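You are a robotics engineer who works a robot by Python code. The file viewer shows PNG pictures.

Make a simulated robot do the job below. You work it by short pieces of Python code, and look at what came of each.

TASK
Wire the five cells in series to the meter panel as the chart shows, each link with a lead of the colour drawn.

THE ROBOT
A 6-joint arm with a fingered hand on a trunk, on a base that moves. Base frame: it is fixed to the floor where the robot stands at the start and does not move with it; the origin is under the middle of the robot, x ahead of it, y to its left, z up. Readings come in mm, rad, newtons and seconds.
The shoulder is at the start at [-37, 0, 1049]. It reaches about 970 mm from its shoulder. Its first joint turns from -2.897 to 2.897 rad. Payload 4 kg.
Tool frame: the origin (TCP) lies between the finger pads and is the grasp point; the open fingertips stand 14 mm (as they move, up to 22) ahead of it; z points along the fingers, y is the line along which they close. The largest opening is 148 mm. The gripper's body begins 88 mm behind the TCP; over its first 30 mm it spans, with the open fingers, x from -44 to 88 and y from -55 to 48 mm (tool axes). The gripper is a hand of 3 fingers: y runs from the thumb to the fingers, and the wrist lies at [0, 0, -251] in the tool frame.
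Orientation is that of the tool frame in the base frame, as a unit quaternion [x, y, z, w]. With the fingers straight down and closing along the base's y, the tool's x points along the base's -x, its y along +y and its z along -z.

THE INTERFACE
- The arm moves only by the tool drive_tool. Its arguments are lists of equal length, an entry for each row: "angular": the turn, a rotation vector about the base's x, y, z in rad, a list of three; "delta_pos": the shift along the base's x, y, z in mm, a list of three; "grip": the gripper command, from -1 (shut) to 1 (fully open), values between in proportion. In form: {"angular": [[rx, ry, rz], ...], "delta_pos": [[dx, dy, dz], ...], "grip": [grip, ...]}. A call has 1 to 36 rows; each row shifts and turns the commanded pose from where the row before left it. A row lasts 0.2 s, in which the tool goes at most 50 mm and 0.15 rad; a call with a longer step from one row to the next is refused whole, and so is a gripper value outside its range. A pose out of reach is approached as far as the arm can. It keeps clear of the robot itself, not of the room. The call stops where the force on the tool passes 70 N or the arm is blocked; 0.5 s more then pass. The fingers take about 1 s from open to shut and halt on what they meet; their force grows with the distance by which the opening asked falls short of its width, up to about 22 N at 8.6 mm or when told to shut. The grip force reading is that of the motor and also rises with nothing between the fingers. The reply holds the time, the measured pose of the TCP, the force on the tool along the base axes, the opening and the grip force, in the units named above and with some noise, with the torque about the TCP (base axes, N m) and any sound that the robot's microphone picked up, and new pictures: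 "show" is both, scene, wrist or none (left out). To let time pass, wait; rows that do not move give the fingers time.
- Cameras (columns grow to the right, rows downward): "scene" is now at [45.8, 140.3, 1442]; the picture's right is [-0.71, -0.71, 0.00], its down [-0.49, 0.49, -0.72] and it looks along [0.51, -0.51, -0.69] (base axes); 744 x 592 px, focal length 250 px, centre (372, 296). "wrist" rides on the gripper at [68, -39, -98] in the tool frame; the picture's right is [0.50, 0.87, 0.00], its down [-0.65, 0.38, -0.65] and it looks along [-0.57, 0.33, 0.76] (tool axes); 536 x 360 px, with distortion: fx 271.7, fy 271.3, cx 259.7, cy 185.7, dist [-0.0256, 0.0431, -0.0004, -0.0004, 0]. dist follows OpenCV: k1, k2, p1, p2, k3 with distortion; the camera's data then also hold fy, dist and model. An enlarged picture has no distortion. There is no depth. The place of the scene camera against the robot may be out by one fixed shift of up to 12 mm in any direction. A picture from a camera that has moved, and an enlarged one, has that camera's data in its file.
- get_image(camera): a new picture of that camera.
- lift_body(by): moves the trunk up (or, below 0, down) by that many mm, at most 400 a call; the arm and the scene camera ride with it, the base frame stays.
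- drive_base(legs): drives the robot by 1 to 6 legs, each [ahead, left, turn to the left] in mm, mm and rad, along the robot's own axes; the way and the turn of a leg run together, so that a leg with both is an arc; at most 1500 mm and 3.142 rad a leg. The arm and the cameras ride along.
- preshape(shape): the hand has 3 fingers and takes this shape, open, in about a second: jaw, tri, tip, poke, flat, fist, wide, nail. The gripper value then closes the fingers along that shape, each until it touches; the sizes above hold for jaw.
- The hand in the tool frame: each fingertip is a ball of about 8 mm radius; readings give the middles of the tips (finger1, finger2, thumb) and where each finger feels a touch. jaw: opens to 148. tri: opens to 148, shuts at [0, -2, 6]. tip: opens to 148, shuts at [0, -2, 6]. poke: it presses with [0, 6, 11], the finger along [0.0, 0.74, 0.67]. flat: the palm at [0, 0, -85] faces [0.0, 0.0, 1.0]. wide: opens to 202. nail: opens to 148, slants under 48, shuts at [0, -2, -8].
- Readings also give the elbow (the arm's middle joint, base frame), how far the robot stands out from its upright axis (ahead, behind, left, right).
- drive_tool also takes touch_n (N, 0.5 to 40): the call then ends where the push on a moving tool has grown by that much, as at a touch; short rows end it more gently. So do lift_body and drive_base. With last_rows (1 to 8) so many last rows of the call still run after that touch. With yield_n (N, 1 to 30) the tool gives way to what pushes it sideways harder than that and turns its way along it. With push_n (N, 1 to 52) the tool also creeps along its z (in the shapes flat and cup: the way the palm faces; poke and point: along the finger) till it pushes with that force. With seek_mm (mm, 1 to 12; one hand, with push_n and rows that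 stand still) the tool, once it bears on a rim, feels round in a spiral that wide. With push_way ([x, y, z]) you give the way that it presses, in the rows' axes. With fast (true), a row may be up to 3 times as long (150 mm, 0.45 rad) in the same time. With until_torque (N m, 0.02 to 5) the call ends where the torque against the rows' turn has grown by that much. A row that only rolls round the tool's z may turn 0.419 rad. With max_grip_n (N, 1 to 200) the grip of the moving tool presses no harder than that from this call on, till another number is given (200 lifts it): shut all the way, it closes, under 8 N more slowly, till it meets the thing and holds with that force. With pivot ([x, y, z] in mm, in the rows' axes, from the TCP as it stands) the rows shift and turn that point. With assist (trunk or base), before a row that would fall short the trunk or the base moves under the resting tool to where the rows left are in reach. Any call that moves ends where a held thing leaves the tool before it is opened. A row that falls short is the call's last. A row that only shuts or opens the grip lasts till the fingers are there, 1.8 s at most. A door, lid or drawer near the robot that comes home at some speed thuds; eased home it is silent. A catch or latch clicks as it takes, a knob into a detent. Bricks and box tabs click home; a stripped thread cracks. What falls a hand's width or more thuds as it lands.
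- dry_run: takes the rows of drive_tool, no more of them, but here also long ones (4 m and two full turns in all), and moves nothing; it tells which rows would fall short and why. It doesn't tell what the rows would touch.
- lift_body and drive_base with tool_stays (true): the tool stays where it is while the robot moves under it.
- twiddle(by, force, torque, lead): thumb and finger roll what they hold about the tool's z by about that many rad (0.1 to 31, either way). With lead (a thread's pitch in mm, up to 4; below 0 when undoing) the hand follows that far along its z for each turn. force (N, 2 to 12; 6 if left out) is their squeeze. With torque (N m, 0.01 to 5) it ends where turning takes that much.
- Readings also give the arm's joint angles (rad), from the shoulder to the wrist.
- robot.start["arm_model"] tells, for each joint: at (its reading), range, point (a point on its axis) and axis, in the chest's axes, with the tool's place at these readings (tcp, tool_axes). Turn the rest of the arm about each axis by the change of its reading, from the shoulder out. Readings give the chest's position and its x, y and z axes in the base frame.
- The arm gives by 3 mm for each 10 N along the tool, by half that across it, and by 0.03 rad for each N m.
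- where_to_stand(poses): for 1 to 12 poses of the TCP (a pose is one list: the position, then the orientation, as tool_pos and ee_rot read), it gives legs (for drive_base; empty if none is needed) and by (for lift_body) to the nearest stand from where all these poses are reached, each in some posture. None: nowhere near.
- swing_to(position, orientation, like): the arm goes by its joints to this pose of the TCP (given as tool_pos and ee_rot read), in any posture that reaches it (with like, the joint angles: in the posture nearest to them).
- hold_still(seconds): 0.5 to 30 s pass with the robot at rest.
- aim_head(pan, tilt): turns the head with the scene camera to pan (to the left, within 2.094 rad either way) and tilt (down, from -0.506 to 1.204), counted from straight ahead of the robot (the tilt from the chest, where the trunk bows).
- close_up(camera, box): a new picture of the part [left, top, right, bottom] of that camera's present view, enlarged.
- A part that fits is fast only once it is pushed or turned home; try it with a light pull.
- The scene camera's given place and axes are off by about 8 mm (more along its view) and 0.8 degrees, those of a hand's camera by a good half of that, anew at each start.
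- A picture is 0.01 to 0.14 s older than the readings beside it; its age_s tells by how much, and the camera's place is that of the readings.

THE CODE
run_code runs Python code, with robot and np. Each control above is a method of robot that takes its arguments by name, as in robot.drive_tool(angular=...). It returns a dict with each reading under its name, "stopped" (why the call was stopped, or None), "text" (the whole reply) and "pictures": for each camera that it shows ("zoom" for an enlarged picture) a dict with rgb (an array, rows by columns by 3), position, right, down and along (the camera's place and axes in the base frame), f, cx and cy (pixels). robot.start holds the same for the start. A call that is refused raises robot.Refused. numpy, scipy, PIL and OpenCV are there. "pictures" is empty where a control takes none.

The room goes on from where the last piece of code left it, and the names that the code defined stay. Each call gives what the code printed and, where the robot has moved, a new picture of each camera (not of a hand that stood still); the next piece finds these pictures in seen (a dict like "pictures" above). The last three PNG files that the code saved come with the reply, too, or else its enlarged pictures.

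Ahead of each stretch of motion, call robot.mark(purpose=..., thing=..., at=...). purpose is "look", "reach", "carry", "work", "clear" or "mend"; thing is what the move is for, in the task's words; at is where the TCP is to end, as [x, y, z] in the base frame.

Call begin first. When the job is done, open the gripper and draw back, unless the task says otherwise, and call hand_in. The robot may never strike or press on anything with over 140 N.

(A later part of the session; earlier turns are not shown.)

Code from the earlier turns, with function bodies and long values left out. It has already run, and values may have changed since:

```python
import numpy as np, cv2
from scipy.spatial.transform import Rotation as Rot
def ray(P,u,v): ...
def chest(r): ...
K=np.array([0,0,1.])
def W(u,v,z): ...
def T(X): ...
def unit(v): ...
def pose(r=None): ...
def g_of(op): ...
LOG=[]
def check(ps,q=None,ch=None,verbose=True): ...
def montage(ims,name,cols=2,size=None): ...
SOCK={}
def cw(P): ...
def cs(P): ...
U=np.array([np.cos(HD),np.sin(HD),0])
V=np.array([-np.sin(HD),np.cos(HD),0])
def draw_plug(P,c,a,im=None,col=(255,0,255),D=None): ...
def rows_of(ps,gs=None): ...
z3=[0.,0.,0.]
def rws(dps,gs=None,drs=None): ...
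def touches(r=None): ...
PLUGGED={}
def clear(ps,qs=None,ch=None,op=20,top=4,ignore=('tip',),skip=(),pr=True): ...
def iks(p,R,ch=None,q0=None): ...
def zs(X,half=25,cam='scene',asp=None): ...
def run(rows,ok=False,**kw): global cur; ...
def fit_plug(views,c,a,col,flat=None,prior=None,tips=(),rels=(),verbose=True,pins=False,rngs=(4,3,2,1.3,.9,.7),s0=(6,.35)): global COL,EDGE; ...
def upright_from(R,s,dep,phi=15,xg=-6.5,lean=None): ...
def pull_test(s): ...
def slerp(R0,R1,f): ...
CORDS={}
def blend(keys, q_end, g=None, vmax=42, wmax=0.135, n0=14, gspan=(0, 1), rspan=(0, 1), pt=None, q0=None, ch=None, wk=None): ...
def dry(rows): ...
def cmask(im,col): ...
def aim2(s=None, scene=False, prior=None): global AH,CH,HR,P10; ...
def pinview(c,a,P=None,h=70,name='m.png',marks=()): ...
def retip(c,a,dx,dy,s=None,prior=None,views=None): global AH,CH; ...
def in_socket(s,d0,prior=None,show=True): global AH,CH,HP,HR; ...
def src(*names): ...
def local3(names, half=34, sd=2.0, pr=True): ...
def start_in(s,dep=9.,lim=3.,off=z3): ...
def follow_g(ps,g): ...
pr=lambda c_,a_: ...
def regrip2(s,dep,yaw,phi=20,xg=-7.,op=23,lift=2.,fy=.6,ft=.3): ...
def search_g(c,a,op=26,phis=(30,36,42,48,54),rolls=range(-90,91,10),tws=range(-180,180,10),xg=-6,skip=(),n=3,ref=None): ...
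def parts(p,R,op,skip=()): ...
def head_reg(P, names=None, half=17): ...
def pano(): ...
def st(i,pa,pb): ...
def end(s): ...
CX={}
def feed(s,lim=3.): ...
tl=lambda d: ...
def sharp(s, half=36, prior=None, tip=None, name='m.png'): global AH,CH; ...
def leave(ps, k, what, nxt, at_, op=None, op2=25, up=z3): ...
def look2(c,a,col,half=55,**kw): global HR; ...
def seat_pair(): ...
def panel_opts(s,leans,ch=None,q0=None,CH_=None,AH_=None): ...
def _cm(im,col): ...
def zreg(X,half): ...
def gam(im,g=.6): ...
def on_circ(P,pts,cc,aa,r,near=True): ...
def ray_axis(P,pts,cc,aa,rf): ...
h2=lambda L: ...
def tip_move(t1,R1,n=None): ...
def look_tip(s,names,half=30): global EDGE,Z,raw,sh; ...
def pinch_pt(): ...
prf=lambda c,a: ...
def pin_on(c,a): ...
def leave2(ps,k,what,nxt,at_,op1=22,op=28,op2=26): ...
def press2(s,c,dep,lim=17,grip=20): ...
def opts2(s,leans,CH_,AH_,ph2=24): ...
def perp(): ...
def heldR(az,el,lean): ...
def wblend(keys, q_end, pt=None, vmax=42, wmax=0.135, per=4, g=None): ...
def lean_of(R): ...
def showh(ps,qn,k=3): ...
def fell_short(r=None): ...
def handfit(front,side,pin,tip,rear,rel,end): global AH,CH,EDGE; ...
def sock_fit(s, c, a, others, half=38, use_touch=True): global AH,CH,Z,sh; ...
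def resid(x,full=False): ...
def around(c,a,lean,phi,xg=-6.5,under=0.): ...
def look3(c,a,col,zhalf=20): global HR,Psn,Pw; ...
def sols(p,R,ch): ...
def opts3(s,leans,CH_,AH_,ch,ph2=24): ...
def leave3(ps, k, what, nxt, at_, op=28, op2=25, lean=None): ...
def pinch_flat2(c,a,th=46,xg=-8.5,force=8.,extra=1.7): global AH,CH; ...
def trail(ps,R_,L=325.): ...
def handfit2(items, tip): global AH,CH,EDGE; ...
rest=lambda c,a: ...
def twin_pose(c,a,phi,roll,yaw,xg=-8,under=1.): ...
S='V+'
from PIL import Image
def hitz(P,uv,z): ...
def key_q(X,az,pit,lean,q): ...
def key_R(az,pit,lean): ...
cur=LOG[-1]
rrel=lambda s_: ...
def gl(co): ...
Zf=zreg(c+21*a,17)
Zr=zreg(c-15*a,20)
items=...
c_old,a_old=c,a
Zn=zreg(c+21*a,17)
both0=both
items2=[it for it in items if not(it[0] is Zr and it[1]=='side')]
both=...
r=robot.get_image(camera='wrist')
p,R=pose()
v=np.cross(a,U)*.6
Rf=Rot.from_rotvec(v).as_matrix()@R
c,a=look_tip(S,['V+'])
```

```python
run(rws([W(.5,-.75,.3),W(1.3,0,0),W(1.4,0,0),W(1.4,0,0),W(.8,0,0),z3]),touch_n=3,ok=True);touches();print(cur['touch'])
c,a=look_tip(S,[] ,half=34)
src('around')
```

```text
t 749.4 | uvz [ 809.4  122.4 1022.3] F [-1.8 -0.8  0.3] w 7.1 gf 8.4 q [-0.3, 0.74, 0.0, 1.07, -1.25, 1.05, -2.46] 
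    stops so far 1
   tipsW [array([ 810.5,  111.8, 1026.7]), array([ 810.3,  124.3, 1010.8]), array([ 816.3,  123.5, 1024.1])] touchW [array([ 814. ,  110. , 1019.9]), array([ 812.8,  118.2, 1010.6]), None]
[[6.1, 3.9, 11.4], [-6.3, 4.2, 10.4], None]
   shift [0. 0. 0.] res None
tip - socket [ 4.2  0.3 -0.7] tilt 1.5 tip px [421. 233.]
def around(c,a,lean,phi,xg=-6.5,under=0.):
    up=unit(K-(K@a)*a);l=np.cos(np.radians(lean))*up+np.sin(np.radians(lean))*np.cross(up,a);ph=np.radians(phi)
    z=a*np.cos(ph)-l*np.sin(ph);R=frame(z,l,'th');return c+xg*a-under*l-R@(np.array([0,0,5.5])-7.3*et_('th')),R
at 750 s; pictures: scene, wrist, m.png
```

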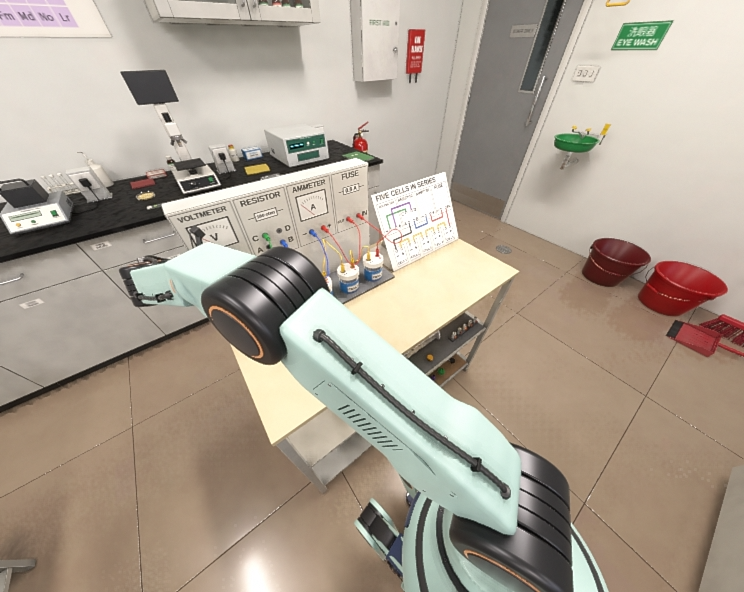

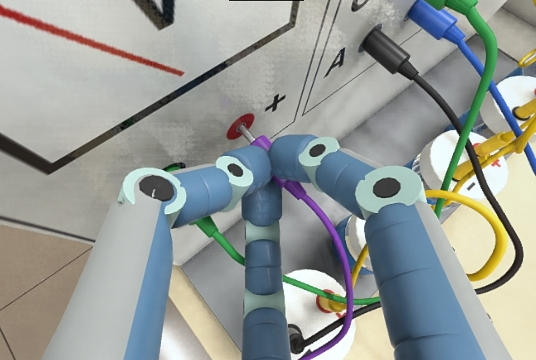

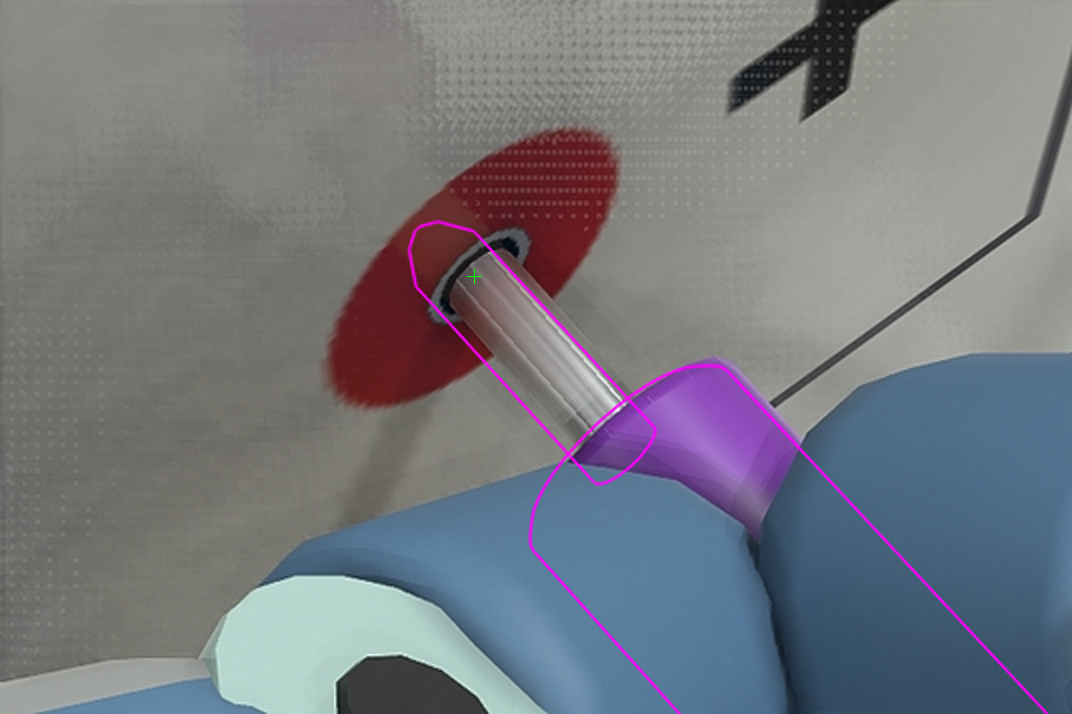

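```python
c,a,dep=sock_fit(S,c,a,[],use_touch=False)
for s_ in('M-','OUT'):
    print(s_)
    for r in LOG:
        p,R=pose(r)
        if np.linalg.norm(p-SOCK[s_]+30*U)<22 and r['time']>400: print(r['time'],T(p-SOCK[s_]).round(1),'phi %.0f'%np.degrees(np.arccos(R[:,2]@U)),'w',r['grip_width'],'gf',r['gripper_force'],'F',r['force'],[t and t[2] for t in r.get('touch',[])],(r['stopped'] or '')[:30],r.get('sound',''))
```

```text
ring [ 0.1 -0.2] score 0.93
fit c [ 818.7  112.  1012.7] a [0.998 0.004 0.069] n [12] cost 0.2 tipsd 0.57 pins 
in hand c [ 0.39  2.41 15.07] a [ 0.08 -0.78  0.62] phi 52.0 az -84
    touch x -3.0 r 6.3 ang -68
    touch x -4.8 r 6.8 ang 71
depth 4.1 tilt 4.0 centre off [-0.1 -1.7]
M-
526.5 [-45.4   4.7   3.1] phi 42 w 14.9 gf 8.2 F [-0.4, 0.8, -0.9] [11.0, 11.1, None]  
527.7 [-37.5   4.1   3.7] phi 49 w 14.9 gf 7.4 F [-0.6, -0.3, -0.4] [11.1, 11.2, None]  
529.0 [-35.2   3.4   4.6] phi 49 w 14.8 gf 8.4 F [-0.4, 1.4, 0.9] [10.6, 11.1, None] stopped in row 3: the held thi 
533.4 [-28.2   5.7  10.6] phi 49 w 14.9 gf 8.2 F [-2.0, -0.5, -0.2] [11.1, 11.3, None]  
540.6 [-24.5   6.6  10.8] phi 37 w 0.9 gf 11.5 F [-1.9, 0.9, -0.2] [12.8, 12.8, None]  
542.2 [-24.5   7.7  10.9] phi 37 w 22.8 gf 0.0 F [-1.6, 0.4, -0.1] [None, None, 14.9]  
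543.6 [-36.2   0.   -3.9] phi 21 w 25.4 gf 0.0 F [0.1, 0.5, -0.4] []  
545.2 [-34.4   3.    2.5] phi 21 w 13.2 gf 20.0 F [0.3, 0.7, 2.0] [4.4, 3.6, 5.9]  
547.9 [-19.4   2.1   3. ] phi 21 w 13.3 gf 19.9 F [-6.7, 0.1, 3.4] [3.5, 3.5, 5.0] stopped in row 11: the force o 
548.4 [-19.6   2.    3.1] phi 21 w 13.3 gf 19.9 F [-5.1, 1.1, -0.2] [4.5, 4.0, 5.2]  
549.8 [-19.4   1.9   4.1] phi 21 w 13.2 gf 20.4 F [3.7, 0.2, 0.6] [3.2, 4.4, 5.4]  
551.1 [-21.5   2.    2.1] phi 21 w 21.9 gf 0.1 F [-0.7, 0.6, -0.5] [None, None, 14.1]  
OUT
594.3 [-47.5   6.4   3.8] phi 40 w 13.3 gf 8.3 F [-0.6, 0.1, 0.8] [9.9, 9.9, None]  
600.2 [-41.4   6.9   5.1] phi 52 w 13.3 gf 7.4 F [-0.4, -0.5, 0.2] [8.9, 9.7, None]  
602.3 [-33.3   6.7   7.7] phi 52 w 13.3 gf 7.4 F [-2.6, 0.3, 0.2] [9.8, 10.0, None]  
608.5 [-31.6  10.1  10.5] phi 52 w 5.7 gf 0.0 F [-0.4, 0.9, 0.5] [14.6, 14.9, None]  
612.3 [-35.2  -0.3  -2.2] phi 22 w 20.6 gf 8.2 F [-0.8, 0.7, 1.4] [2.3, 1.3, 6.9]  
613.6 [-31.3   2.5   1.8] phi 22 w 19.3 gf 20.6 F [-2.9, 1.6, -0.9] [0.9, 2.6, 6.4]  
616.2 [-19.8   2.7   1. ] phi 22 w 19.1 gf 19.9 F [-8.2, 0.7, 2.7] [1.1, 2.4, 5.0] stopped in row 10: the force o 
616.8 [-20.3   2.6   1. ] phi 22 w 19.0 gf 20.0 F [-1.6, 1.2, 1.0] [2.3, 2.2, 5.6]  
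618.2 [-21.9   0.8   0.9] phi 22 w 19.8 gf 19.8 F [2.3, 2.0, 3.6] [0.9, 2.0, 5.4]  
619.8 [-21.8   1.    1.1] phi 22 w 23.7 gf 0.1 F [0.1, -0.4, 0.6] [None, None, 7.0]
at 752 s; pictures: m.png
```

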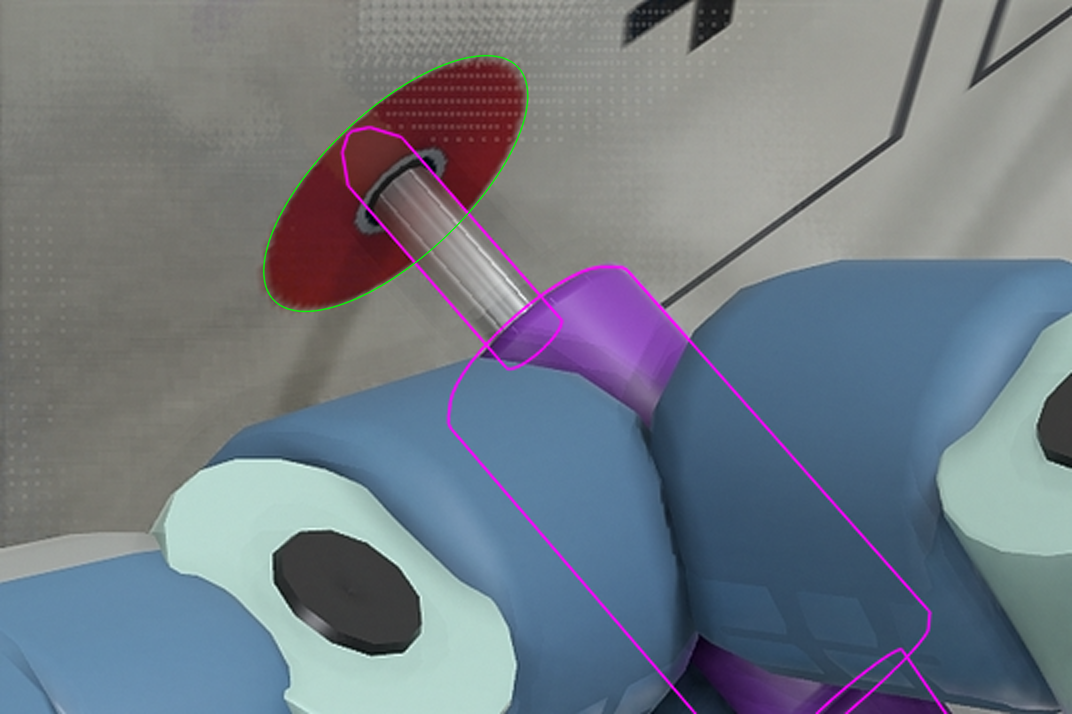

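```python
p0,R0=pose();p2,R2=upright_from(R0,S,dep,23,-7.5);p2=p2-4.5*K
Rm=slerp(R0,R2,.5);e=p2-p0;pm=p0+(e@U)*U*.7+(e-(e@U)*U)*.5-1.5*U-1.5*K
ps=[(p0,R0),(p0-1.0*K,R0)]
for f in(.17,.39,.61,.82,1.):
    pp=(1-f)**2*p0+2*f*(1-f)*(2*pm-(p0+p2)/2)+f*f*p2;ps.append((pp,slerp(R0,R2,f)))
ps+=[(p2+.6*U+.6*K,R2),(p2+1.2*U+1.4*K,R2),(p2+1.5*U+2*K,R2),(p2+1.5*U+2*K,R2)]
gs=[g_of(22.5)]+[g_of(25)]*5+[g_of(20),g_of(15),g_of(11),-1]
rows=rows_of(ps,gs);print([round(float(np.linalg.norm(x)),3) for x in rows['angular']],[T(p-SOCK[S]).round(1).tolist() for p,R in ps])
qs=check(ps,verbose=False);out=clear(ps[1:7],qs[1:7],op=25,skip=(S,))
assert all(v[0]>2 for k,v in out if not k.startswith('cord')) and max(np.linalg.norm(x) for x in rows['angular'])<.149
robot.mark(purpose='work',thing='purple plug into V+',at=[float(x) for x in p2])
run(rows,max_grip_n=8,ok=True);touches();print(cur['touch'],cur['fingertips'])
```

```text
[0.0, 0.078, 0.101, 0.101, 0.097, 0.083, 0.0, 0.0, 0.0, 0.0] [[-32.8, 10.1, 6.3], [-32.8, 10.1, 5.3], [-34.8, 8.6, 3.8], [-36.7, 6.7, 1.1], [-37.6, 4.8, -0.9], [-37.6, 2.9, -2.4], [-37.0, 1.4, -3.2], [-36.4, 1.4, -2.6], [-35.8, 1.4, -1.8], [-35.5, 1.4, -1.2], [-35.5, 1.4, -1.2]]
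clear [('cord g', (-2, 'fin', 0)), ('panel', (5, 'tip', 0)), ('plug V-', (7, 'fin', 4)), ('cord y1', (9, 'fin', 5))]
t 755.6 | uvz [ 807.   113.4 1014.8] F [-0.2  0.8 -0.3] w 12.5 gf 5.7 q [-0.22, 0.58, 0.0, 1.59, -2.12, 0.79, -1.65] 
    stops so far 1
   tipsW [array([ 809.2,  101.2, 1018.8]), array([ 808.9,  114.2, 1001.1]), array([ 816.2,  121.5, 1020.7])] touchW [array([ 809.7,  106.3, 1016.5]), array([ 809. ,  113.6, 1007.2]), array([ 817.9,  115.9, 1017.7])]
[[5.8, 3.1, 4.2], [-6.0, 3.4, 3.7], [0.9, -7.7, 8.5]] [[10.8, 5.7, 4.7], [-11.2, 6.5, 5.0], [-0.2, -12.8, 4.5]]
at 756 s; pictures: scene, wrist
```

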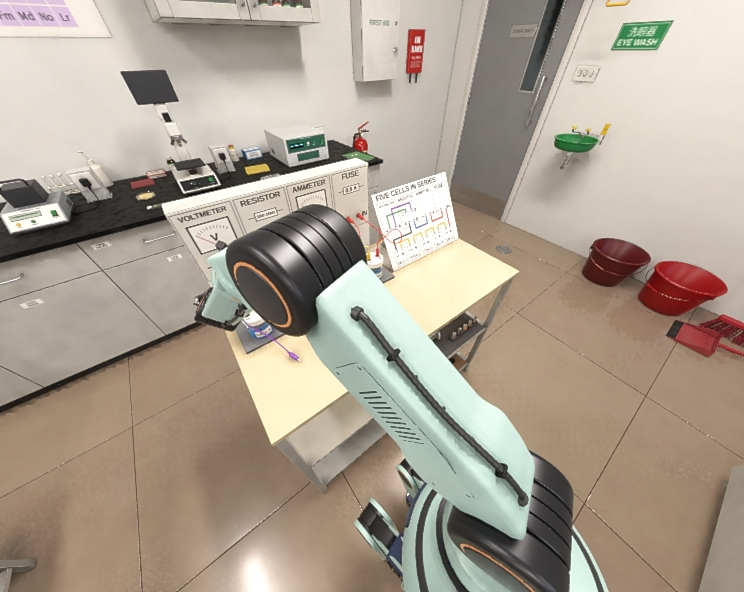

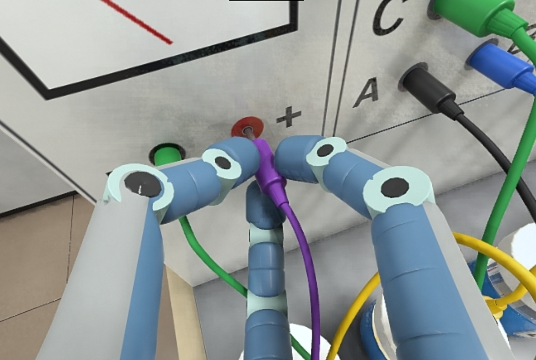

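```python
c=SOCK[S]+(dep-29)*U-.5*K;a=unit(U+.02*K)
c,a,dep=sock_fit(S,c,a,['D'],use_touch=True)
```

```text
ring [-0.  -1.3] score 0.72
fit c [ 817.7  111.8 1013.3] a [0.999 0.011 0.043] n [22] cost 1.4 tipsd 0.35 pins 
in hand c [ 0.02 -1.61  9.57] a [ 0.04 -0.43  0.9 ] phi 25.3 az -85
    touch x -6.6 r 6.4 ang -103
    touch x -7.7 r 6.1 ang 115
    touch x 1.7 r 6.0 ang -3
depth 3.1 tilt 2.5 centre off [-0.2 -1.1]
at 756 s; pictures: m.png
```

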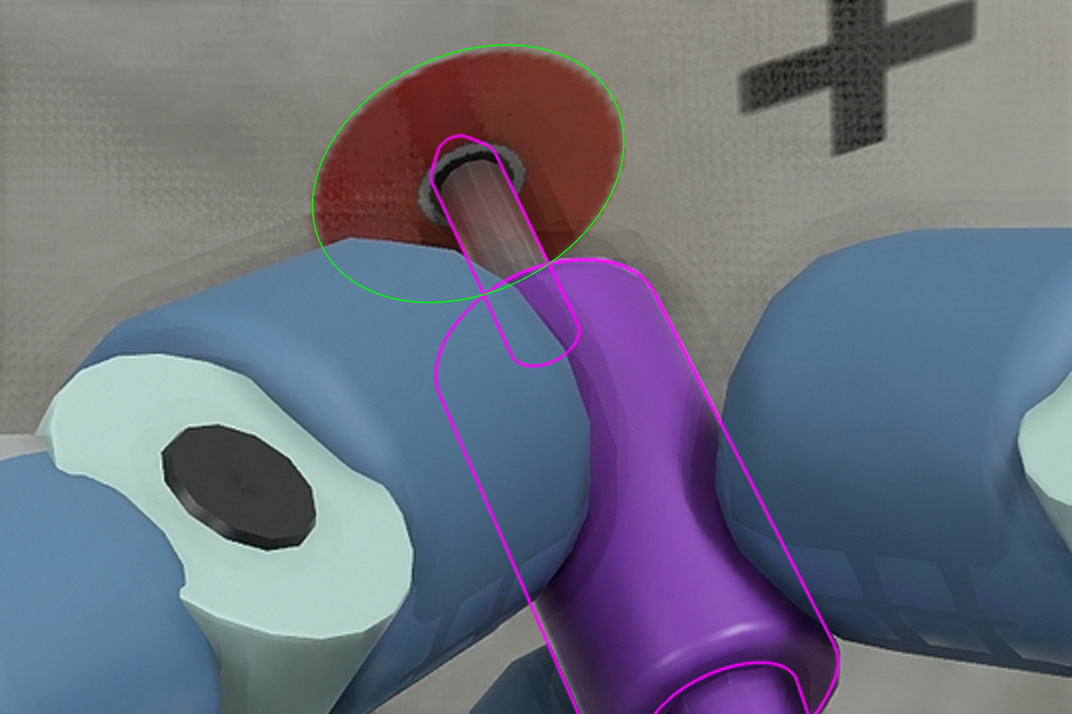

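```python
r=press2(S,c,dep);print(r['text'][:260]);print([l for l in r['text'].split('\n') if 'sound' in l or 'hear' in l])
c,a,dep=in_socket(S,15.5,prior=both())
```

```text
t 758.2 | uvz [ 822.9  114.5 1017.1] F [-15.9   0.7   1.6] w 12.5 gf 20.0 q [-0.21, 0.62, 0.0, 1.51, -2.09, 0.76, -1.7] 
    heard snap
    stops so far 1
   tipsW [array([ 825.4,  101. , 1020. ]), array([ 824.6,  113.8, 1003.4]), array([ 830.2,  120.8, 1021.6])] touchW [array([ 824.5,  106.1, 1018.7]), array([ 824. ,  113.7, 1007.9]), array([ 830.8,  116.4, 1019.4])]
time: 758.2
tool_pos: [830.8, 7.1, 1017.1]
ee_rot: [0.681, -0.404, 0.608, -0.055]
force: [-15.7, 2.8, 1.6]
torque: [0.03, 0.02, -0.04]
grip_width: 12.5
gripper_force: 20.0
shape: jaw
fingertips: [[10.7, 7.1, 5.6], [-10.3, 7.6, 5.3], [-0.3, -10.0, 3.7]]
touch: 
['heard: snap']
fit c [ 831.8  111.6 1015.2] a [ 1.    -0.011 -0.013] n [39] cost 9.4 tipsd 0.65 pins 
in hand c [-0.31  0.86  9.02] a [ 0.01 -0.38  0.93] phi 22.2 az -89
    touch x -6.3 r 7.0 ang -100
    touch x -6.8 r 6.7 ang 110
    touch x -0.2 r 7.3 ang -7
depth 17.3 tilt 1.1
at 758 s; pictures: scene, wrist, m.png
```

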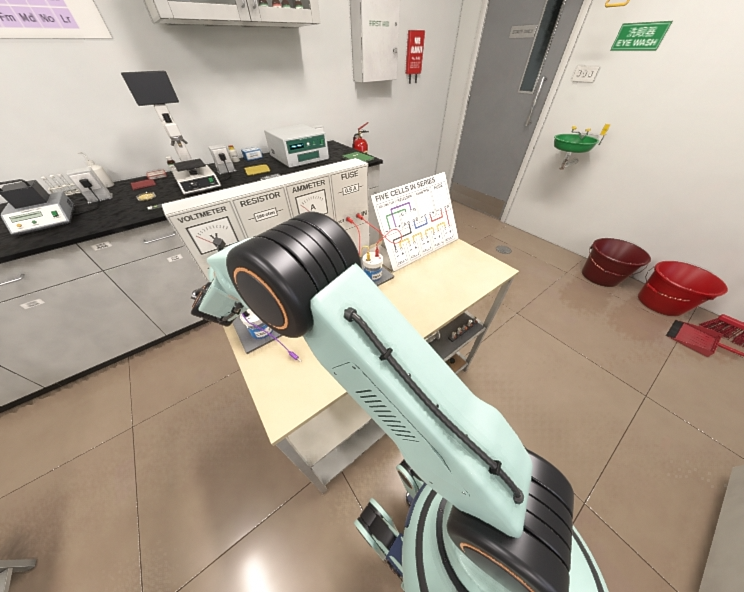

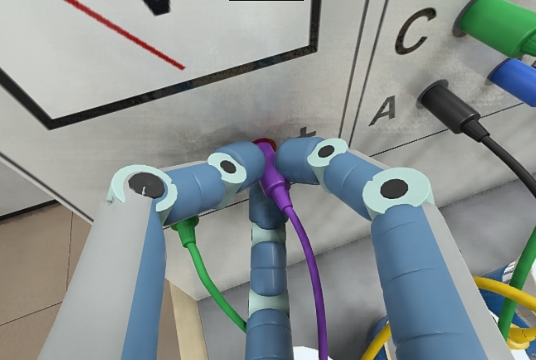

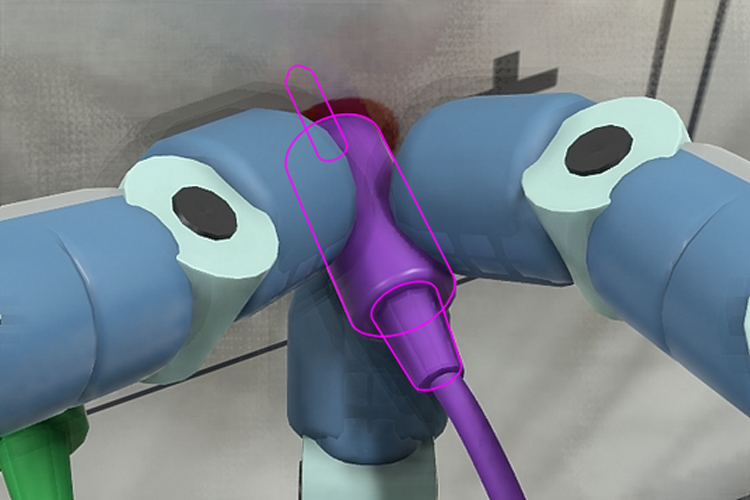

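```python
cur=LOG[-1];pull_test(S)
c,a,dep=in_socket(S,15.5,prior=both(),show=False)
PLUGGED[S]='p'
Zs=zs(W(600,90,806),30);Image.fromarray(Zs['rgb']).save('s.png')
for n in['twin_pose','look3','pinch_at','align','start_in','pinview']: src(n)
```

```text
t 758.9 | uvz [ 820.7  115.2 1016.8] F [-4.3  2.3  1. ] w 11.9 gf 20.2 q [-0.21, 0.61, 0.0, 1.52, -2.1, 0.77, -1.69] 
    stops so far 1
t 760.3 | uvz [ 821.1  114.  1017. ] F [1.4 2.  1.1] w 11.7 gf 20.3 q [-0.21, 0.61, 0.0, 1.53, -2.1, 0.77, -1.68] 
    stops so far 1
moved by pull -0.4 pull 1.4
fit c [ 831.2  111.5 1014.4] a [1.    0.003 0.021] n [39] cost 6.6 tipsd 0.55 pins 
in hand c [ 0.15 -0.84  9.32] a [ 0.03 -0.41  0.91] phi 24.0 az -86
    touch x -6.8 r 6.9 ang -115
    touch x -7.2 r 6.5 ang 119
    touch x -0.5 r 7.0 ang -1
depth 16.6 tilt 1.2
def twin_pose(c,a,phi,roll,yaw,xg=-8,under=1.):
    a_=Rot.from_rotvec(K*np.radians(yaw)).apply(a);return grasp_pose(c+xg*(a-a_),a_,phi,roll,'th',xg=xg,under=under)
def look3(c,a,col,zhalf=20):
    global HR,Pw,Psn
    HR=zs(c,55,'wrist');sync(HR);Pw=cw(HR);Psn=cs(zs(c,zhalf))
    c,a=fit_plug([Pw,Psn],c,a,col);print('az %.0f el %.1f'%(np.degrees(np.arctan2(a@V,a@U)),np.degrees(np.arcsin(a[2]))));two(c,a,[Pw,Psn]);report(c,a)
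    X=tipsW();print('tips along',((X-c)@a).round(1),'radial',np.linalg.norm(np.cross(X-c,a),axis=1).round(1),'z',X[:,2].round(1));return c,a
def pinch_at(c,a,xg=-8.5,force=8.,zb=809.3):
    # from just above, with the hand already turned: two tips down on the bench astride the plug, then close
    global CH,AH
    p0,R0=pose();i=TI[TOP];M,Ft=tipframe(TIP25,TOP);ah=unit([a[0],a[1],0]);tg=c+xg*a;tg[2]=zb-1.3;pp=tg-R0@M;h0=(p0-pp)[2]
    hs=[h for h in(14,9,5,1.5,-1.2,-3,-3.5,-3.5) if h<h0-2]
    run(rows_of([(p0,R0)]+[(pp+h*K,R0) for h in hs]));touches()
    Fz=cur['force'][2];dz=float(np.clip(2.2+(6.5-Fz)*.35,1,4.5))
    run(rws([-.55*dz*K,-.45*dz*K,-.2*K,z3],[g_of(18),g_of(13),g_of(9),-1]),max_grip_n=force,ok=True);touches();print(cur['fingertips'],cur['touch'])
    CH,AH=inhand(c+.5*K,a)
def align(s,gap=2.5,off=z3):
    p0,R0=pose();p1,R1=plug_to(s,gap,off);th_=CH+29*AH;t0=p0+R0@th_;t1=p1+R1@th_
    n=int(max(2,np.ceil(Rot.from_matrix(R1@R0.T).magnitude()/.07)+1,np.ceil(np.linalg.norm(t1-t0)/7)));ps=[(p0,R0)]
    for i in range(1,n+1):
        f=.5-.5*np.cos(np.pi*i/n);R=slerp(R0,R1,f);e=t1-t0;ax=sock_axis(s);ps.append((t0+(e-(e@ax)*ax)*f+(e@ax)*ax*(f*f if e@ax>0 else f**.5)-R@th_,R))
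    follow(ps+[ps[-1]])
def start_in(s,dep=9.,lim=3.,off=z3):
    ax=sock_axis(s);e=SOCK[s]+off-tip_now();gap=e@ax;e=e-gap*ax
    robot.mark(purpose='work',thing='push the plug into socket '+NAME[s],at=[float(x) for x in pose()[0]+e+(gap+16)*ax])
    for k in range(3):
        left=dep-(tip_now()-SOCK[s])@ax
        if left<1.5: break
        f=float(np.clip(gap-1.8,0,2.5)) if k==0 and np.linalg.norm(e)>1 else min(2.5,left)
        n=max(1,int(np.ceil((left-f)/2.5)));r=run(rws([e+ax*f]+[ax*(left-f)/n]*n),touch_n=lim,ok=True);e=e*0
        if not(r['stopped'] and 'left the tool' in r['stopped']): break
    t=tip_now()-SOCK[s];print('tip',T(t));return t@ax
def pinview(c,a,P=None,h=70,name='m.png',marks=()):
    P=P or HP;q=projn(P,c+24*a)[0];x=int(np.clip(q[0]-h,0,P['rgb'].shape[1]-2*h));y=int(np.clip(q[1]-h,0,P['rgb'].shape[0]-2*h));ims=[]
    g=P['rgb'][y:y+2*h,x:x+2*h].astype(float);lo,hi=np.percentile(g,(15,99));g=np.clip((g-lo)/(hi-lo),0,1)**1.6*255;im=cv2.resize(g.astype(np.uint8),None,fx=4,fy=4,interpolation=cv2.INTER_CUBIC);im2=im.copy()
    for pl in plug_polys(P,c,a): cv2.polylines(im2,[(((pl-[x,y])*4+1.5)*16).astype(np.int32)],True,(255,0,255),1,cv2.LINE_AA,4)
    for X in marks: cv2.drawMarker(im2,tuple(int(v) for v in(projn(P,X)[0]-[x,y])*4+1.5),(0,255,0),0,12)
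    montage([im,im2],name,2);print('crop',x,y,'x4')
at 760 s; pictures: scene, wrist, s.png
```

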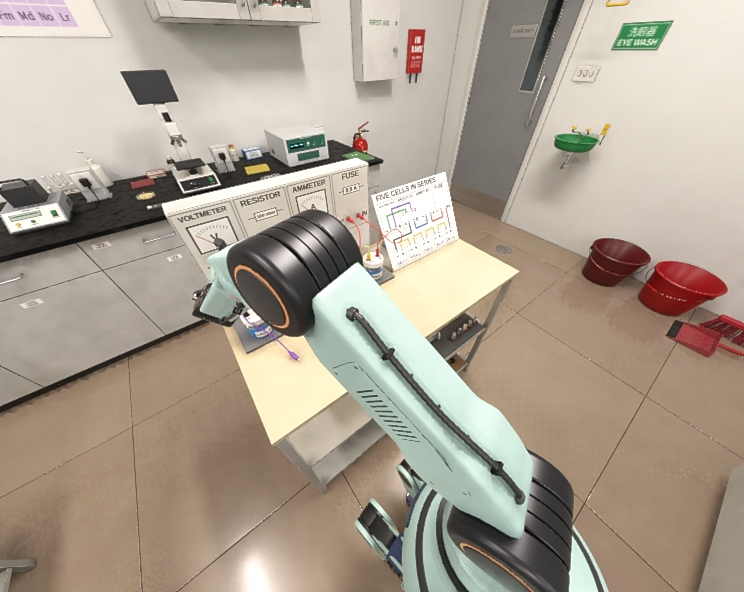

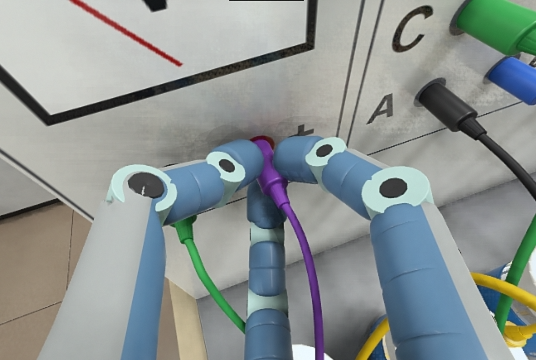

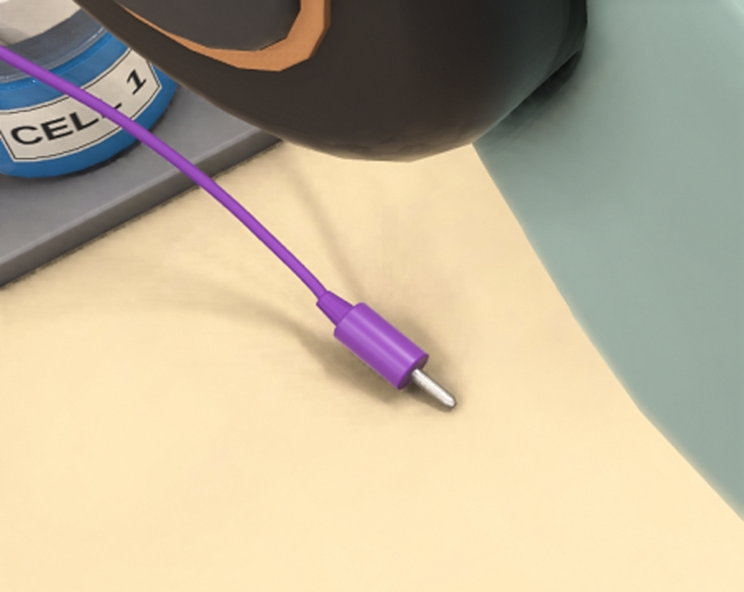

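```python
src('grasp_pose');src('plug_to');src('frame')
Ps=cs(Zs)
t_=hitz(Ps,(455,404),801.5)
pr=lambda c_,a_:np.r_[((c_+28*a_)[2]-801.6)/.5]
c0=hitz(Ps,(381,346),810);a0=unit(t_-c0)
c,a=fit_plug([Ps],c0,a0,'p',prior=pr,tips=[(0,np.array([455,404]))])
print(T(c),'az %.0f el %.1f'%(np.degrees(np.arctan2(a@V,a@U)),np.degrees(np.arcsin(a[2]))),'front rim low',(c+13*a)[2]-6.45*np.sqrt(1-a[2]**2))
montage([draw_plug(Ps,c,a)],'m.png',1)
cur=LOG[-1];ch=chest(cur)
for args in[(51,3,4),(51,0,0),(45,0,0),(55,0,0)]:
    pg,Rg=twin_pose(c,a,*args);print(args,T(pg))
    for q in iks(pg,Rg,ch): print('   ',np.round(q,2).tolist(),clear([(pg,Rg)],[q],ch,op=25,pr=False,top=4))
```

```text
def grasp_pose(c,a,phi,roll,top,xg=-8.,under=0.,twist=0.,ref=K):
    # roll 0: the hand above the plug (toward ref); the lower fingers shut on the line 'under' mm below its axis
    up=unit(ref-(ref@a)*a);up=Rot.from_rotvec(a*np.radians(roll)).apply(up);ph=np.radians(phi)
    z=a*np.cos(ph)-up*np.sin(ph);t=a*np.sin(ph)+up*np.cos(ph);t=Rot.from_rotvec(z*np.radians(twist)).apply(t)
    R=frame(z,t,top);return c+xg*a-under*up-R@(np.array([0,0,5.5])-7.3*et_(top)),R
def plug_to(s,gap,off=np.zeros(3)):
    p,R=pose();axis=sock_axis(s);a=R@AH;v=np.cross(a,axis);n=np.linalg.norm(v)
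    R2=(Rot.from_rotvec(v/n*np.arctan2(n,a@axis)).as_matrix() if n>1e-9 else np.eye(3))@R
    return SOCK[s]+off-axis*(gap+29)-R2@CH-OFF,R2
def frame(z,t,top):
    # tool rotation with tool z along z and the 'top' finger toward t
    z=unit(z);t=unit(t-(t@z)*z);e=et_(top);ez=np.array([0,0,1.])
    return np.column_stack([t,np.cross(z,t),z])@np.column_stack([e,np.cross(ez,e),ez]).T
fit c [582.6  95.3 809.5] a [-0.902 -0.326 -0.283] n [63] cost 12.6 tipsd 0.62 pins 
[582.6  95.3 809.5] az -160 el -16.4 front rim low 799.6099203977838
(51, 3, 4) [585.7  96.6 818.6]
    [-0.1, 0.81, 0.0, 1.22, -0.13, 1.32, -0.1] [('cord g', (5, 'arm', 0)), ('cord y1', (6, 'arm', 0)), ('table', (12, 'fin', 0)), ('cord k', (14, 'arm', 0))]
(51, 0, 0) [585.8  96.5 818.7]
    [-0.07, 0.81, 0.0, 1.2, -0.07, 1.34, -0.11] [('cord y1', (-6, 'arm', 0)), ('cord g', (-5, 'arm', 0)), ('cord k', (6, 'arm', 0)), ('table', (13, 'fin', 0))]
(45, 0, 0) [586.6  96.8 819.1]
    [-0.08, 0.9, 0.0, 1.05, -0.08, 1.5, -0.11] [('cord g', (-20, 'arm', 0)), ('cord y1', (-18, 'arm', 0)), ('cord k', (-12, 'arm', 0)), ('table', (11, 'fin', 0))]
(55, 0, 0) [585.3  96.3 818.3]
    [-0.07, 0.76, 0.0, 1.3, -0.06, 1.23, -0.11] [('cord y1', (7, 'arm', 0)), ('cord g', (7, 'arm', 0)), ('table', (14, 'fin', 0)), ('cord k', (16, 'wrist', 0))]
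at 760 s; pictures: m.png
```

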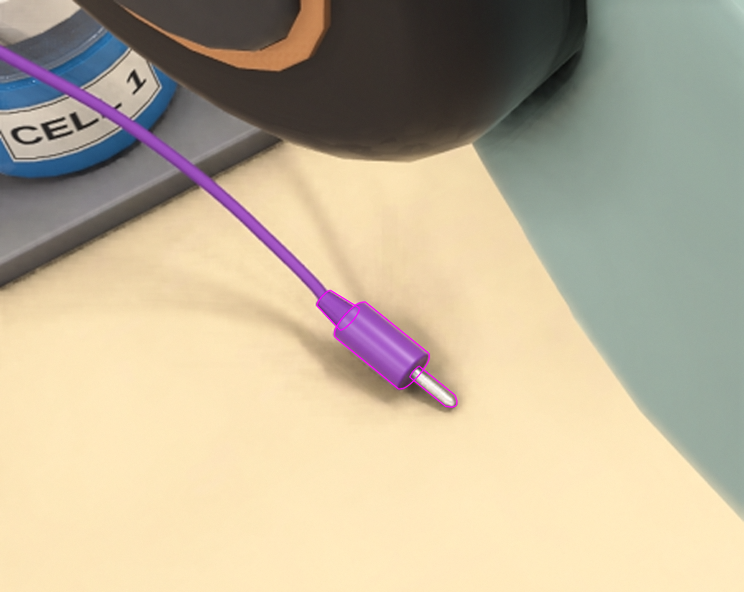

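```python
for r in LOG:
    if 655<r['time']<711:
        p,R=pose(r);z=T(R[:,2]);print(r['time'],T(p).round(0),'zaz %.0f zel %.0f'%(np.degrees(np.arctan2(z[1],z[0])),np.degrees(np.arcsin(z[2]))),'w',r['grip_width'],'gf',r['gripper_force'],np.round(r['joint angles'],2).tolist(),[t and t[2] for t in r.get('touch',[])],(r['stopped'] or '')[:30])
print(CX.keys(),type(CX['g']),np.array(CX['g']).shape)
```

```text
656.7 [577. -88. 817.] zaz 49 zel -44 w 23.5 gf 0.0 [0.63, 0.63, 0.0, 1.94, 1.43, 0.9, 0.56] [11.8, 9.8, None] 
658.3 [579. -87. 813.] zaz 49 zel -44 w 18.2 gf 8.6 [0.63, 0.64, 0.0, 1.94, 1.44, 0.9, 0.55] [4.9, 4.3, 7.1] 
659.4 [584. -82. 838.] zaz 49 zel -44 w 18.9 gf 8.3 [0.62, 0.58, 0.0, 1.94, 1.4, 0.9, 0.62] [4.2, 4.3, 7.3] 
664.8 [ 796.  160. 1021.] zaz -29 zel -29 w 19.1 gf 7.9 [-0.33, 0.63, 0.0, 1.29, 1.76, -0.87, 1.06] [4.8, 3.9, None] 
668.2 [ 805.  163. 1021.] zaz -34 zel -35 w 19.1 gf 8.2 [-0.33, 0.7, 0.0, 1.09, 1.99, -0.95, 0.79] [5.3, 4.5, None] 
670.5 [ 815.  162. 1022.] zaz -34 zel -35 w 19.1 gf 7.9 [-0.32, 0.72, 0.0, 1.04, 2.0, -0.95, 0.76] [4.6, 4.0, None] stopped in row 6: the held thi
674.1 [ 818.  161. 1021.] zaz -34 zel -35 w 18.9 gf 8.2 [-0.32, 0.74, 0.0, 1.02, 2.01, -0.95, 0.74] [4.8, 4.1, None] 
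678.4 [ 812.  158. 1014.] zaz -15 zel -18 w 26.1 gf 0.0 [-0.27, 0.59, 0.0, 1.53, 1.12, -0.72, 1.62] [] 
679.9 [ 815.  158. 1016.] zaz -15 zel -18 w 16.8 gf 20.1 [-0.26, 0.6, 0.0, 1.51, 1.12, -0.72, 1.61] [3.0, 2.1, 5.5] 
682.1 [ 825.  158. 1017.] zaz -15 zel -18 w 16.3 gf 20.1 [-0.26, 0.62, 0.0, 1.46, 1.15, -0.7, 1.57] [2.4, 3.4, 4.9] 
682.8 [ 824.  158. 1018.] zaz -15 zel -18 w 16.3 gf 20.5 [-0.26, 0.62, 0.0, 1.47, 1.14, -0.7, 1.58] [2.1, 2.6, 5.0] 
684.1 [ 823.  158. 1018.] zaz -15 zel -18 w 16.3 gf 19.5 [-0.26, 0.61, 0.0, 1.48, 1.14, -0.7, 1.58] [2.5, 3.5, 4.4] 
685.0 [ 821.  157. 1018.] zaz -15 zel -18 w 19.6 gf 0.1 [-0.26, 0.61, 0.0, 1.48, 1.14, -0.71, 1.58] [None, 4.8, None] 
686.5 [ 792.  170. 1041.] zaz -5 zel -22 w 28.8 gf 0.1 [-0.24, 0.46, 0.0, 1.63, 1.02, -0.53, 1.47] [] 
691.7 [596. 152. 847.] zaz -161 zel -67 w 27.7 gf 0.0 [-0.15, 0.85, 0.0, 1.04, -0.04, 1.47, 0.11] [] 
693.7 [604. 149. 819.] zaz -161 zel -67 w 27.5 gf 0.1 [-0.14, 0.91, 0.0, 1.01, -0.04, 1.44, 0.1] [13.5, 14.7, None] 
694.6 [602. 147. 815.] zaz -161 zel -67 w 22.2 gf 4.3 [-0.14, 0.91, 0.0, 1.01, -0.04, 1.44, 0.1] [6.2, 4.0, 8.6] 
696.5 [598. 146. 848.] zaz -161 zel -67 w 18.0 gf 8.2 [-0.14, 0.85, 0.0, 1.04, -0.04, 1.47, 0.1] [4.3, 3.6, 6.5] 
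702.8 [ 795.   10. 1058.] zaz -14 zel -29 w 17.7 gf 8.1 [0.01, 0.38, 0.0, 1.63, -1.81, 0.33, -1.58] [3.9, 3.2, 7.1] 
703.8 [ 803.   14. 1058.] zaz -11 zel -27 w 17.8 gf 7.9 [0.03, 0.39, 0.0, 1.63, -2.0, 0.29, -1.42] [3.0, 3.2, 6.6] 
705.3 [ 812.   14. 1058.] zaz -11 zel -27 w 18.3 gf 7.5 [0.03, 0.4, 0.0, 1.59, -1.96, 0.28, -1.47] [4.3, 3.0, 6.5] 
708.0 [ 825.   13. 1061.] zaz -11 zel -27 w 18.5 gf 20.0 [0.03, 0.44, 0.0, 1.53, -1.84, 0.27, -1.59] [3.4, 2.4, 3.7] stopped in row 11: the force o
708.7 [ 824.   13. 1060.] zaz -11 zel -27 w 18.5 gf 19.8 [0.03, 0.44, 0.0, 1.54, -1.86, 0.27, -1.57] [2.6, 2.1, 4.3] 
710.0 [ 822.   13. 1060.] zaz -11 zel -27 w 18.6 gf 19.8 [0.03, 0.43, 0.0, 1.54, -1.87, 0.27, -1.56] [2.3, 2.8, 4.2] 
710.9 [ 822.   13. 1060.] zaz -11 zel -27 w 22.2 gf 0.0 [0.03, 0.43, 0.0, 1.54, -1.87, 0.28, -1.56] [3.1, 3.4, 5.0] 
dict_keys(['y1', 'y2', 'y3', 'k', 'r1', 'y4', 'b', 'r2', 'g']) <class 'numpy.ndarray'> (26, 3)
at 760 s; pictures: none, as the robot has not moved
```

```python
from scipy.spatial import cKDTree
from scipy.interpolate import PchipInterpolator
def cordmodel(pts):
    pts=np.array(pts,float);s_=np.r_[0,np.cumsum(np.linalg.norm(np.diff(pts,axis=0),axis=1))];f=PchipInterpolator(s_,pts);X=f(np.linspace(0,s_[-1],150));print('len %.0f'%np.linalg.norm(np.diff(X,axis=0),axis=1).sum());return X
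# lower part from the head picture, assuming it hangs in the upright plane through the twin's axis, bending toward v=125
low=[]
for uv,vv in[((325,297),None),((265,235),110),((190,170),117),((100,108),123),((0,48),127)]:
    o,d=ray(Ps,*uv)
    if vv is None: low.append(T(c-23*a));continue
    low.append(T(o+d*(vv-o@V)/(d@V)))
print(np.round(low))
print(type(CORDS['g']),CORDS['g'].data[:2],CX['g'][:2])
Pw_=cw(robot.get_image(camera='wrist')['pictures']['wrist']) if False else None
```

```text
[[  603.   103.   816.]
 [  611.   110.   846.]
 [  675.   117.   814.]
 [  962.   123.   549.]
 [10661.   127. -9080.]]
<class 'scipy.spatial._ckdtree.cKDTree'> [[ 820.8   50.1 1014.4]
 [ 817.8   50.  1013.8]] [[ 820.8   50.1 1014.4]
 [ 807.8   49.4 1011.4]]
at 760 s; pictures: none, as the robot has not moved
```

```python
Xp=cordmodel([(808,112,1014),(772,114,1008),(733,118,995),(703,121,965),(692,124,915),(678,122,865),(644,114,832),(604,103,816)])
CX['p']=np.array([W(*x) for x in Xp]);CORDS['p']=cKDTree(CX['p'])
TWc,TWa=c,a
cur=LOG[-1];ch=chest(cur);p0,R0=pose();print(T(p0),T(R0[:,2]).round(2))
for args in[(51,3,4),(54,3,4),(54,5,8),(51,6,8),(54,0,8),(54,-4,8)]:
    pg,Rg=twin_pose(TWc,TWa,*args);q=iks(pg,Rg,ch)[0];print(args,np.round(q,2).tolist(),clear([(pg,Rg)],[q],ch,op=25,pr=False,top=5))
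pg,Rg=twin_pose(TWc,TWa,53,3,4);qh=iks(pg+30*K,Rg,ch)[0]
keys=[W(800,121,1030),W(762,132,1062),W(690,125,1085),W(605,100,1045),W(568,88,940)]
rows,ps,qn=blend(keys,qh,rspan=(.12,.88))
for i,((p,R),q) in enumerate(zip(ps,qn)):
    z=T(R[:,2]);print(i,T(p).round(0),np.round(q,2).tolist(),'zaz %.0f zel %.0f'%(np.degrees(np.arctan2(z[1],z[0])),np.degrees(np.arcsin(z[2]))),clear([(p,R)],[q],ch,op=28,pr=False,top=2,skip=('V+',)))
dry(rows_of([pose()]+ps[1:]))
```

```text
len 318
[ 821.1  114.  1017. ] [ 0.9 -0.3 -0.2]
(51, 3, 4) [-0.1, 0.81, 0.0, 1.22, -0.13, 1.32, -0.1] [('cord g', (5, 'arm', 0)), ('cord y1', (6, 'arm', 0)), ('cord p', (11, 'arm', 0)), ('table', (12, 'fin', 0)), ('cord k', (14, 'arm', 0))]
(54, 3, 4) [-0.1, 0.77, 0.0, 1.29, -0.13, 1.24, -0.1] [('table', (12, 'fin', 0)), ('cord g', (12, 'arm', 0)), ('cord p', (12, 'tip', 0)), ('cord y1', (13, 'arm', 0)), ('cord k', (23, 'arm', 0))]
(54, 5, 8) [-0.12, 0.76, 0.0, 1.31, -0.18, 1.22, -0.11] [('table', (11, 'fin', 0)), ('cord p', (11, 'tip', 0)), ('cord g', (20, 'arm', 0)), ('cord y1', (23, 'arm', 0)), ('cord k', (29, 'arm', 0))]
(51, 6, 8) [-0.12, 0.8, 0.0, 1.24, -0.2, 1.3, -0.09] [('table', (10, 'fin', 0)), ('cord p', (12, 'tip', 0)), ('cord g', (16, 'arm', 0)), ('cord y1', (20, 'arm', 0)), ('cord k', (23, 'arm', 0))]
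(54, 0, 8) [-0.09, 0.77, 0.0, 1.29, -0.11, 1.24, -0.21] [('cord g', (9, 'arm', 0)), ('cord y1', (10, 'arm', 0)), ('cord p', (11, 'tip', 0)), ('table', (14, 'fin', 0)), ('cord k', (20, 'arm', 0))]
(54, -4, 8) [-0.06, 0.78, 0.0, 1.26, -0.05, 1.27, -0.29] [('cord y1', (1, 'arm', 0)), ('cord g', (1, 'arm', 0)), ('table', (12, 'fin', 0)), ('cord k', (12, 'wrist', 0)), ('cord p', (12, 'tip', 0))]
0 [ 821.  114. 1017.] [-0.21, 0.61, 0.0, 1.53, -2.1, 0.77, -1.68] zaz -18 zel -15 [('cord g', (-5, 'fin', 0)), ('panel', (0, 'tip', 0))]
1 [ 809.  117. 1023.] [-0.22, 0.57, 0.0, 1.58, -2.1, 0.77, -1.68] zaz -18 zel -15 [('cord g', (-7, 'fin', 0)), ('cord p', (7, 'tip', 0))]
2 [ 784.  127. 1043.] [-0.25, 0.49, 0.0, 1.66, -2.09, 0.77, -1.67] zaz -17 zel -16 [('cord g', (-3, 'fin', 0)), ('cord p', (9, 'tip', 0))]
3 [ 765.  133. 1061.] [-0.28, 0.43, 0.0, 1.7, -2.01, 0.79, -1.61] zaz -18 zel -16 [('cord g', (20, 'fin', 0)), ('cord p', (29, 'tip', 0))]
4 [ 754.  133. 1067.] [-0.3, 0.41, 0.0, 1.71, -1.93, 0.82, -1.55] zaz -20 zel -17 [('cord g', (30, 'fin', 0)), ('cord p', (37, 'tip', 0))]
5 [ 742.  131. 1071.] [-0.32, 0.39, 0.0, 1.72, -1.85, 0.84, -1.48] zaz -22 zel -19 [('cord g', (38, 'tip', 0)), ('cord p', (44, 'tip', 0))]
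6 [ 729.  130. 1076.] [-0.34, 0.36, 0.0, 1.73, -1.77, 0.86, -1.42] zaz -24 zel -20 [('cord g', (47, 'tip', 0)), ('cord p', (52, 'tip', 0))]
7 [ 715.  129. 1081.] [-0.35, 0.33, 0.0, 1.74, -1.7, 0.88, -1.36] zaz -25 zel -22 [('cord g', (56, 'tip', 0)), ('cord y1', (57, 'tip', 0))]
8 [ 703.  127. 1084.] [-0.37, 0.31, 0.0, 1.75, -1.62, 0.9, -1.3] zaz -27 zel -23 [('cord y1', (62, 'tip', 0)), ('cord g', (64, 'tip', 0))]
9 [ 690.  126. 1085.] [-0.38, 0.29, 0.0, 1.75, -1.54, 0.92, -1.24] zaz -29 zel -26 [('cord y1', (67, 'tip', 0)), ('cord g', (70, 'tip', 0))]
10 [ 676.  123. 1084.] [-0.39, 0.27, 0.0, 1.76, -1.46, 0.95, -1.17] zaz -31 zel -28 [('cord y1', (73, 'tip', 0)), ('cord g', (75, 'tip', 0))]
11 [ 662.  119. 1080.] [-0.4, 0.25, 0.0, 1.76, -1.38, 0.97, -1.11] zaz -34 zel -30 [('cord g', (78, 'tip', 0)), ('cord y1', (80, 'tip', 0))]
12 [ 649.  115. 1075.] [-0.41, 0.24, 0.0, 1.76, -1.3, 0.99, -1.05] zaz -36 zel -33 [('cord g', (81, 'tip', 0)), ('cord y1', (87, 'tip', 0))]
13 [ 636.  110. 1069.] [-0.4, 0.24, 0.0, 1.76, -1.23, 1.01, -0.98] zaz -39 zel -36 [('cord g', (82, 'tip', 0)), ('cord y1', (87, 'tip', 0))]
14 [ 624.  106. 1062.] [-0.4, 0.23, 0.0, 1.76, -1.15, 1.03, -0.92] zaz -42 zel -39 [('cord g', (83, 'tip', 0)), ('cord y1', (89, 'tip', 0))]
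15 [ 613.  103. 1053.] [-0.4, 0.23, 0.0, 1.75, -1.07, 1.05, -0.86] zaz -45 zel -42 [('cord g', (84, 'tip', 0)), ('cord y1', (92, 'tip', 0))]
16 [ 605.  101. 1046.] [-0.39, 0.24, 0.0, 1.73, -1.0, 1.08, -0.8] zaz -49 zel -45 [('cord g', (84, 'tip', 0)), ('cord y1', (93, 'tip', 0))]
17 [ 599.   98. 1038.] [-0.37, 0.25, 0.0, 1.71, -0.92, 1.1, -0.74] zaz -52 zel -48 [('cord g', (84, 'tip', 0)), ('cord y1', (94, 'tip', 0))]
18 [ 593.   96. 1028.] [-0.36, 0.27, 0.0, 1.69, -0.85, 1.12, -0.68] zaz -56 zel -51 [('cord g', (83, 'tip', 0)), ('cord k', (89, 'tip', 0))]
19 [ 587.   94. 1016.] [-0.34, 0.29, 0.0, 1.66, -0.77, 1.14, -0.62] zaz -61 zel -54 [('cord g', (81, 'tip', 0)), ('cord k', (84, 'tip', 0))]
20 [ 582.   93. 1004.] [-0.32, 0.31, 0.0, 1.63, -0.7, 1.16, -0.57] zaz -66 zel -57 [('cord k', (79, 'tip', 0)), ('cord g', (80, 'fin', 0))]
21 [577.  91. 991.] [-0.3, 0.34, 0.0, 1.61, -0.63, 1.18, -0.51] zaz -73 zel -60 [('cord k', (75, 'tip', 0)), ('cord g', (77, 'fin', 0))]
22 [573.  90. 978.] [-0.27, 0.37, 0.0, 1.58, -0.56, 1.2, -0.45] zaz -80 zel -62 [('cord k', (72, 'fin', 0)), ('cord g', (72, 'fin', 0))]
23 [570.  89. 965.] [-0.24, 0.4, 0.0, 1.55, -0.49, 1.22, -0.4] zaz -88 zel -65 [('cord g', (65, 'fin', 0)), ('cord k', (66, 'fin', 0))]
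24 [569.  88. 953.] [-0.22, 0.44, 0.0, 1.52, -0.42, 1.24, -0.34] zaz -97 zel -67 [('cord k', (59, 'fin', 0)), ('cord g', (60, 'fin', 0))]
25 [568.  88. 940.] [-0.19, 0.47, 0.0, 1.48, -0.35, 1.25, -0.28] zaz -107 zel -69 [('cord k', (50, 'fin', 0)), ('cord g', (58, 'fin', 0))]
26 [567.  88. 931.] [-0.16, 0.5, 0.0, 1.45, -0.28, 1.27, -0.23] zaz -118 zel -70 [('cord k', (44, 'fin', 0)), ('cord g', (58, 'fin', 0))]
27 [568.  88. 918.] [-0.13, 0.54, 0.0, 1.41, -0.21, 1.29, -0.17] zaz -131 zel -71 [('cord k', (40, 'fin', 0)), ('cord g', (58, 'fin', 0))]
28 [572.  90. 894.] [-0.1, 0.61, 0.0, 1.36, -0.14, 1.31, -0.12] zaz -146 zel -71 [('cord k', (39, 'fin', 0)), ('cord g', (47, 'palm', 0))]
29 [581.  94. 862.] [-0.09, 0.7, 0.0, 1.29, -0.13, 1.32, -0.11] zaz -149 zel -70 [('cord g', (26, 'wrist', 0)), ('cord k', (31, 'palm', 0))]
30 [585.  96. 848.] [-0.1, 0.73, 0.0, 1.26, -0.13, 1.32, -0.11] zaz -149 zel -69 [('cord g', (19, 'wrist', 0)), ('cord p', (22, 'tip', 0))]
dry: every row is in reach
at 760 s; pictures: scene, wrist
```

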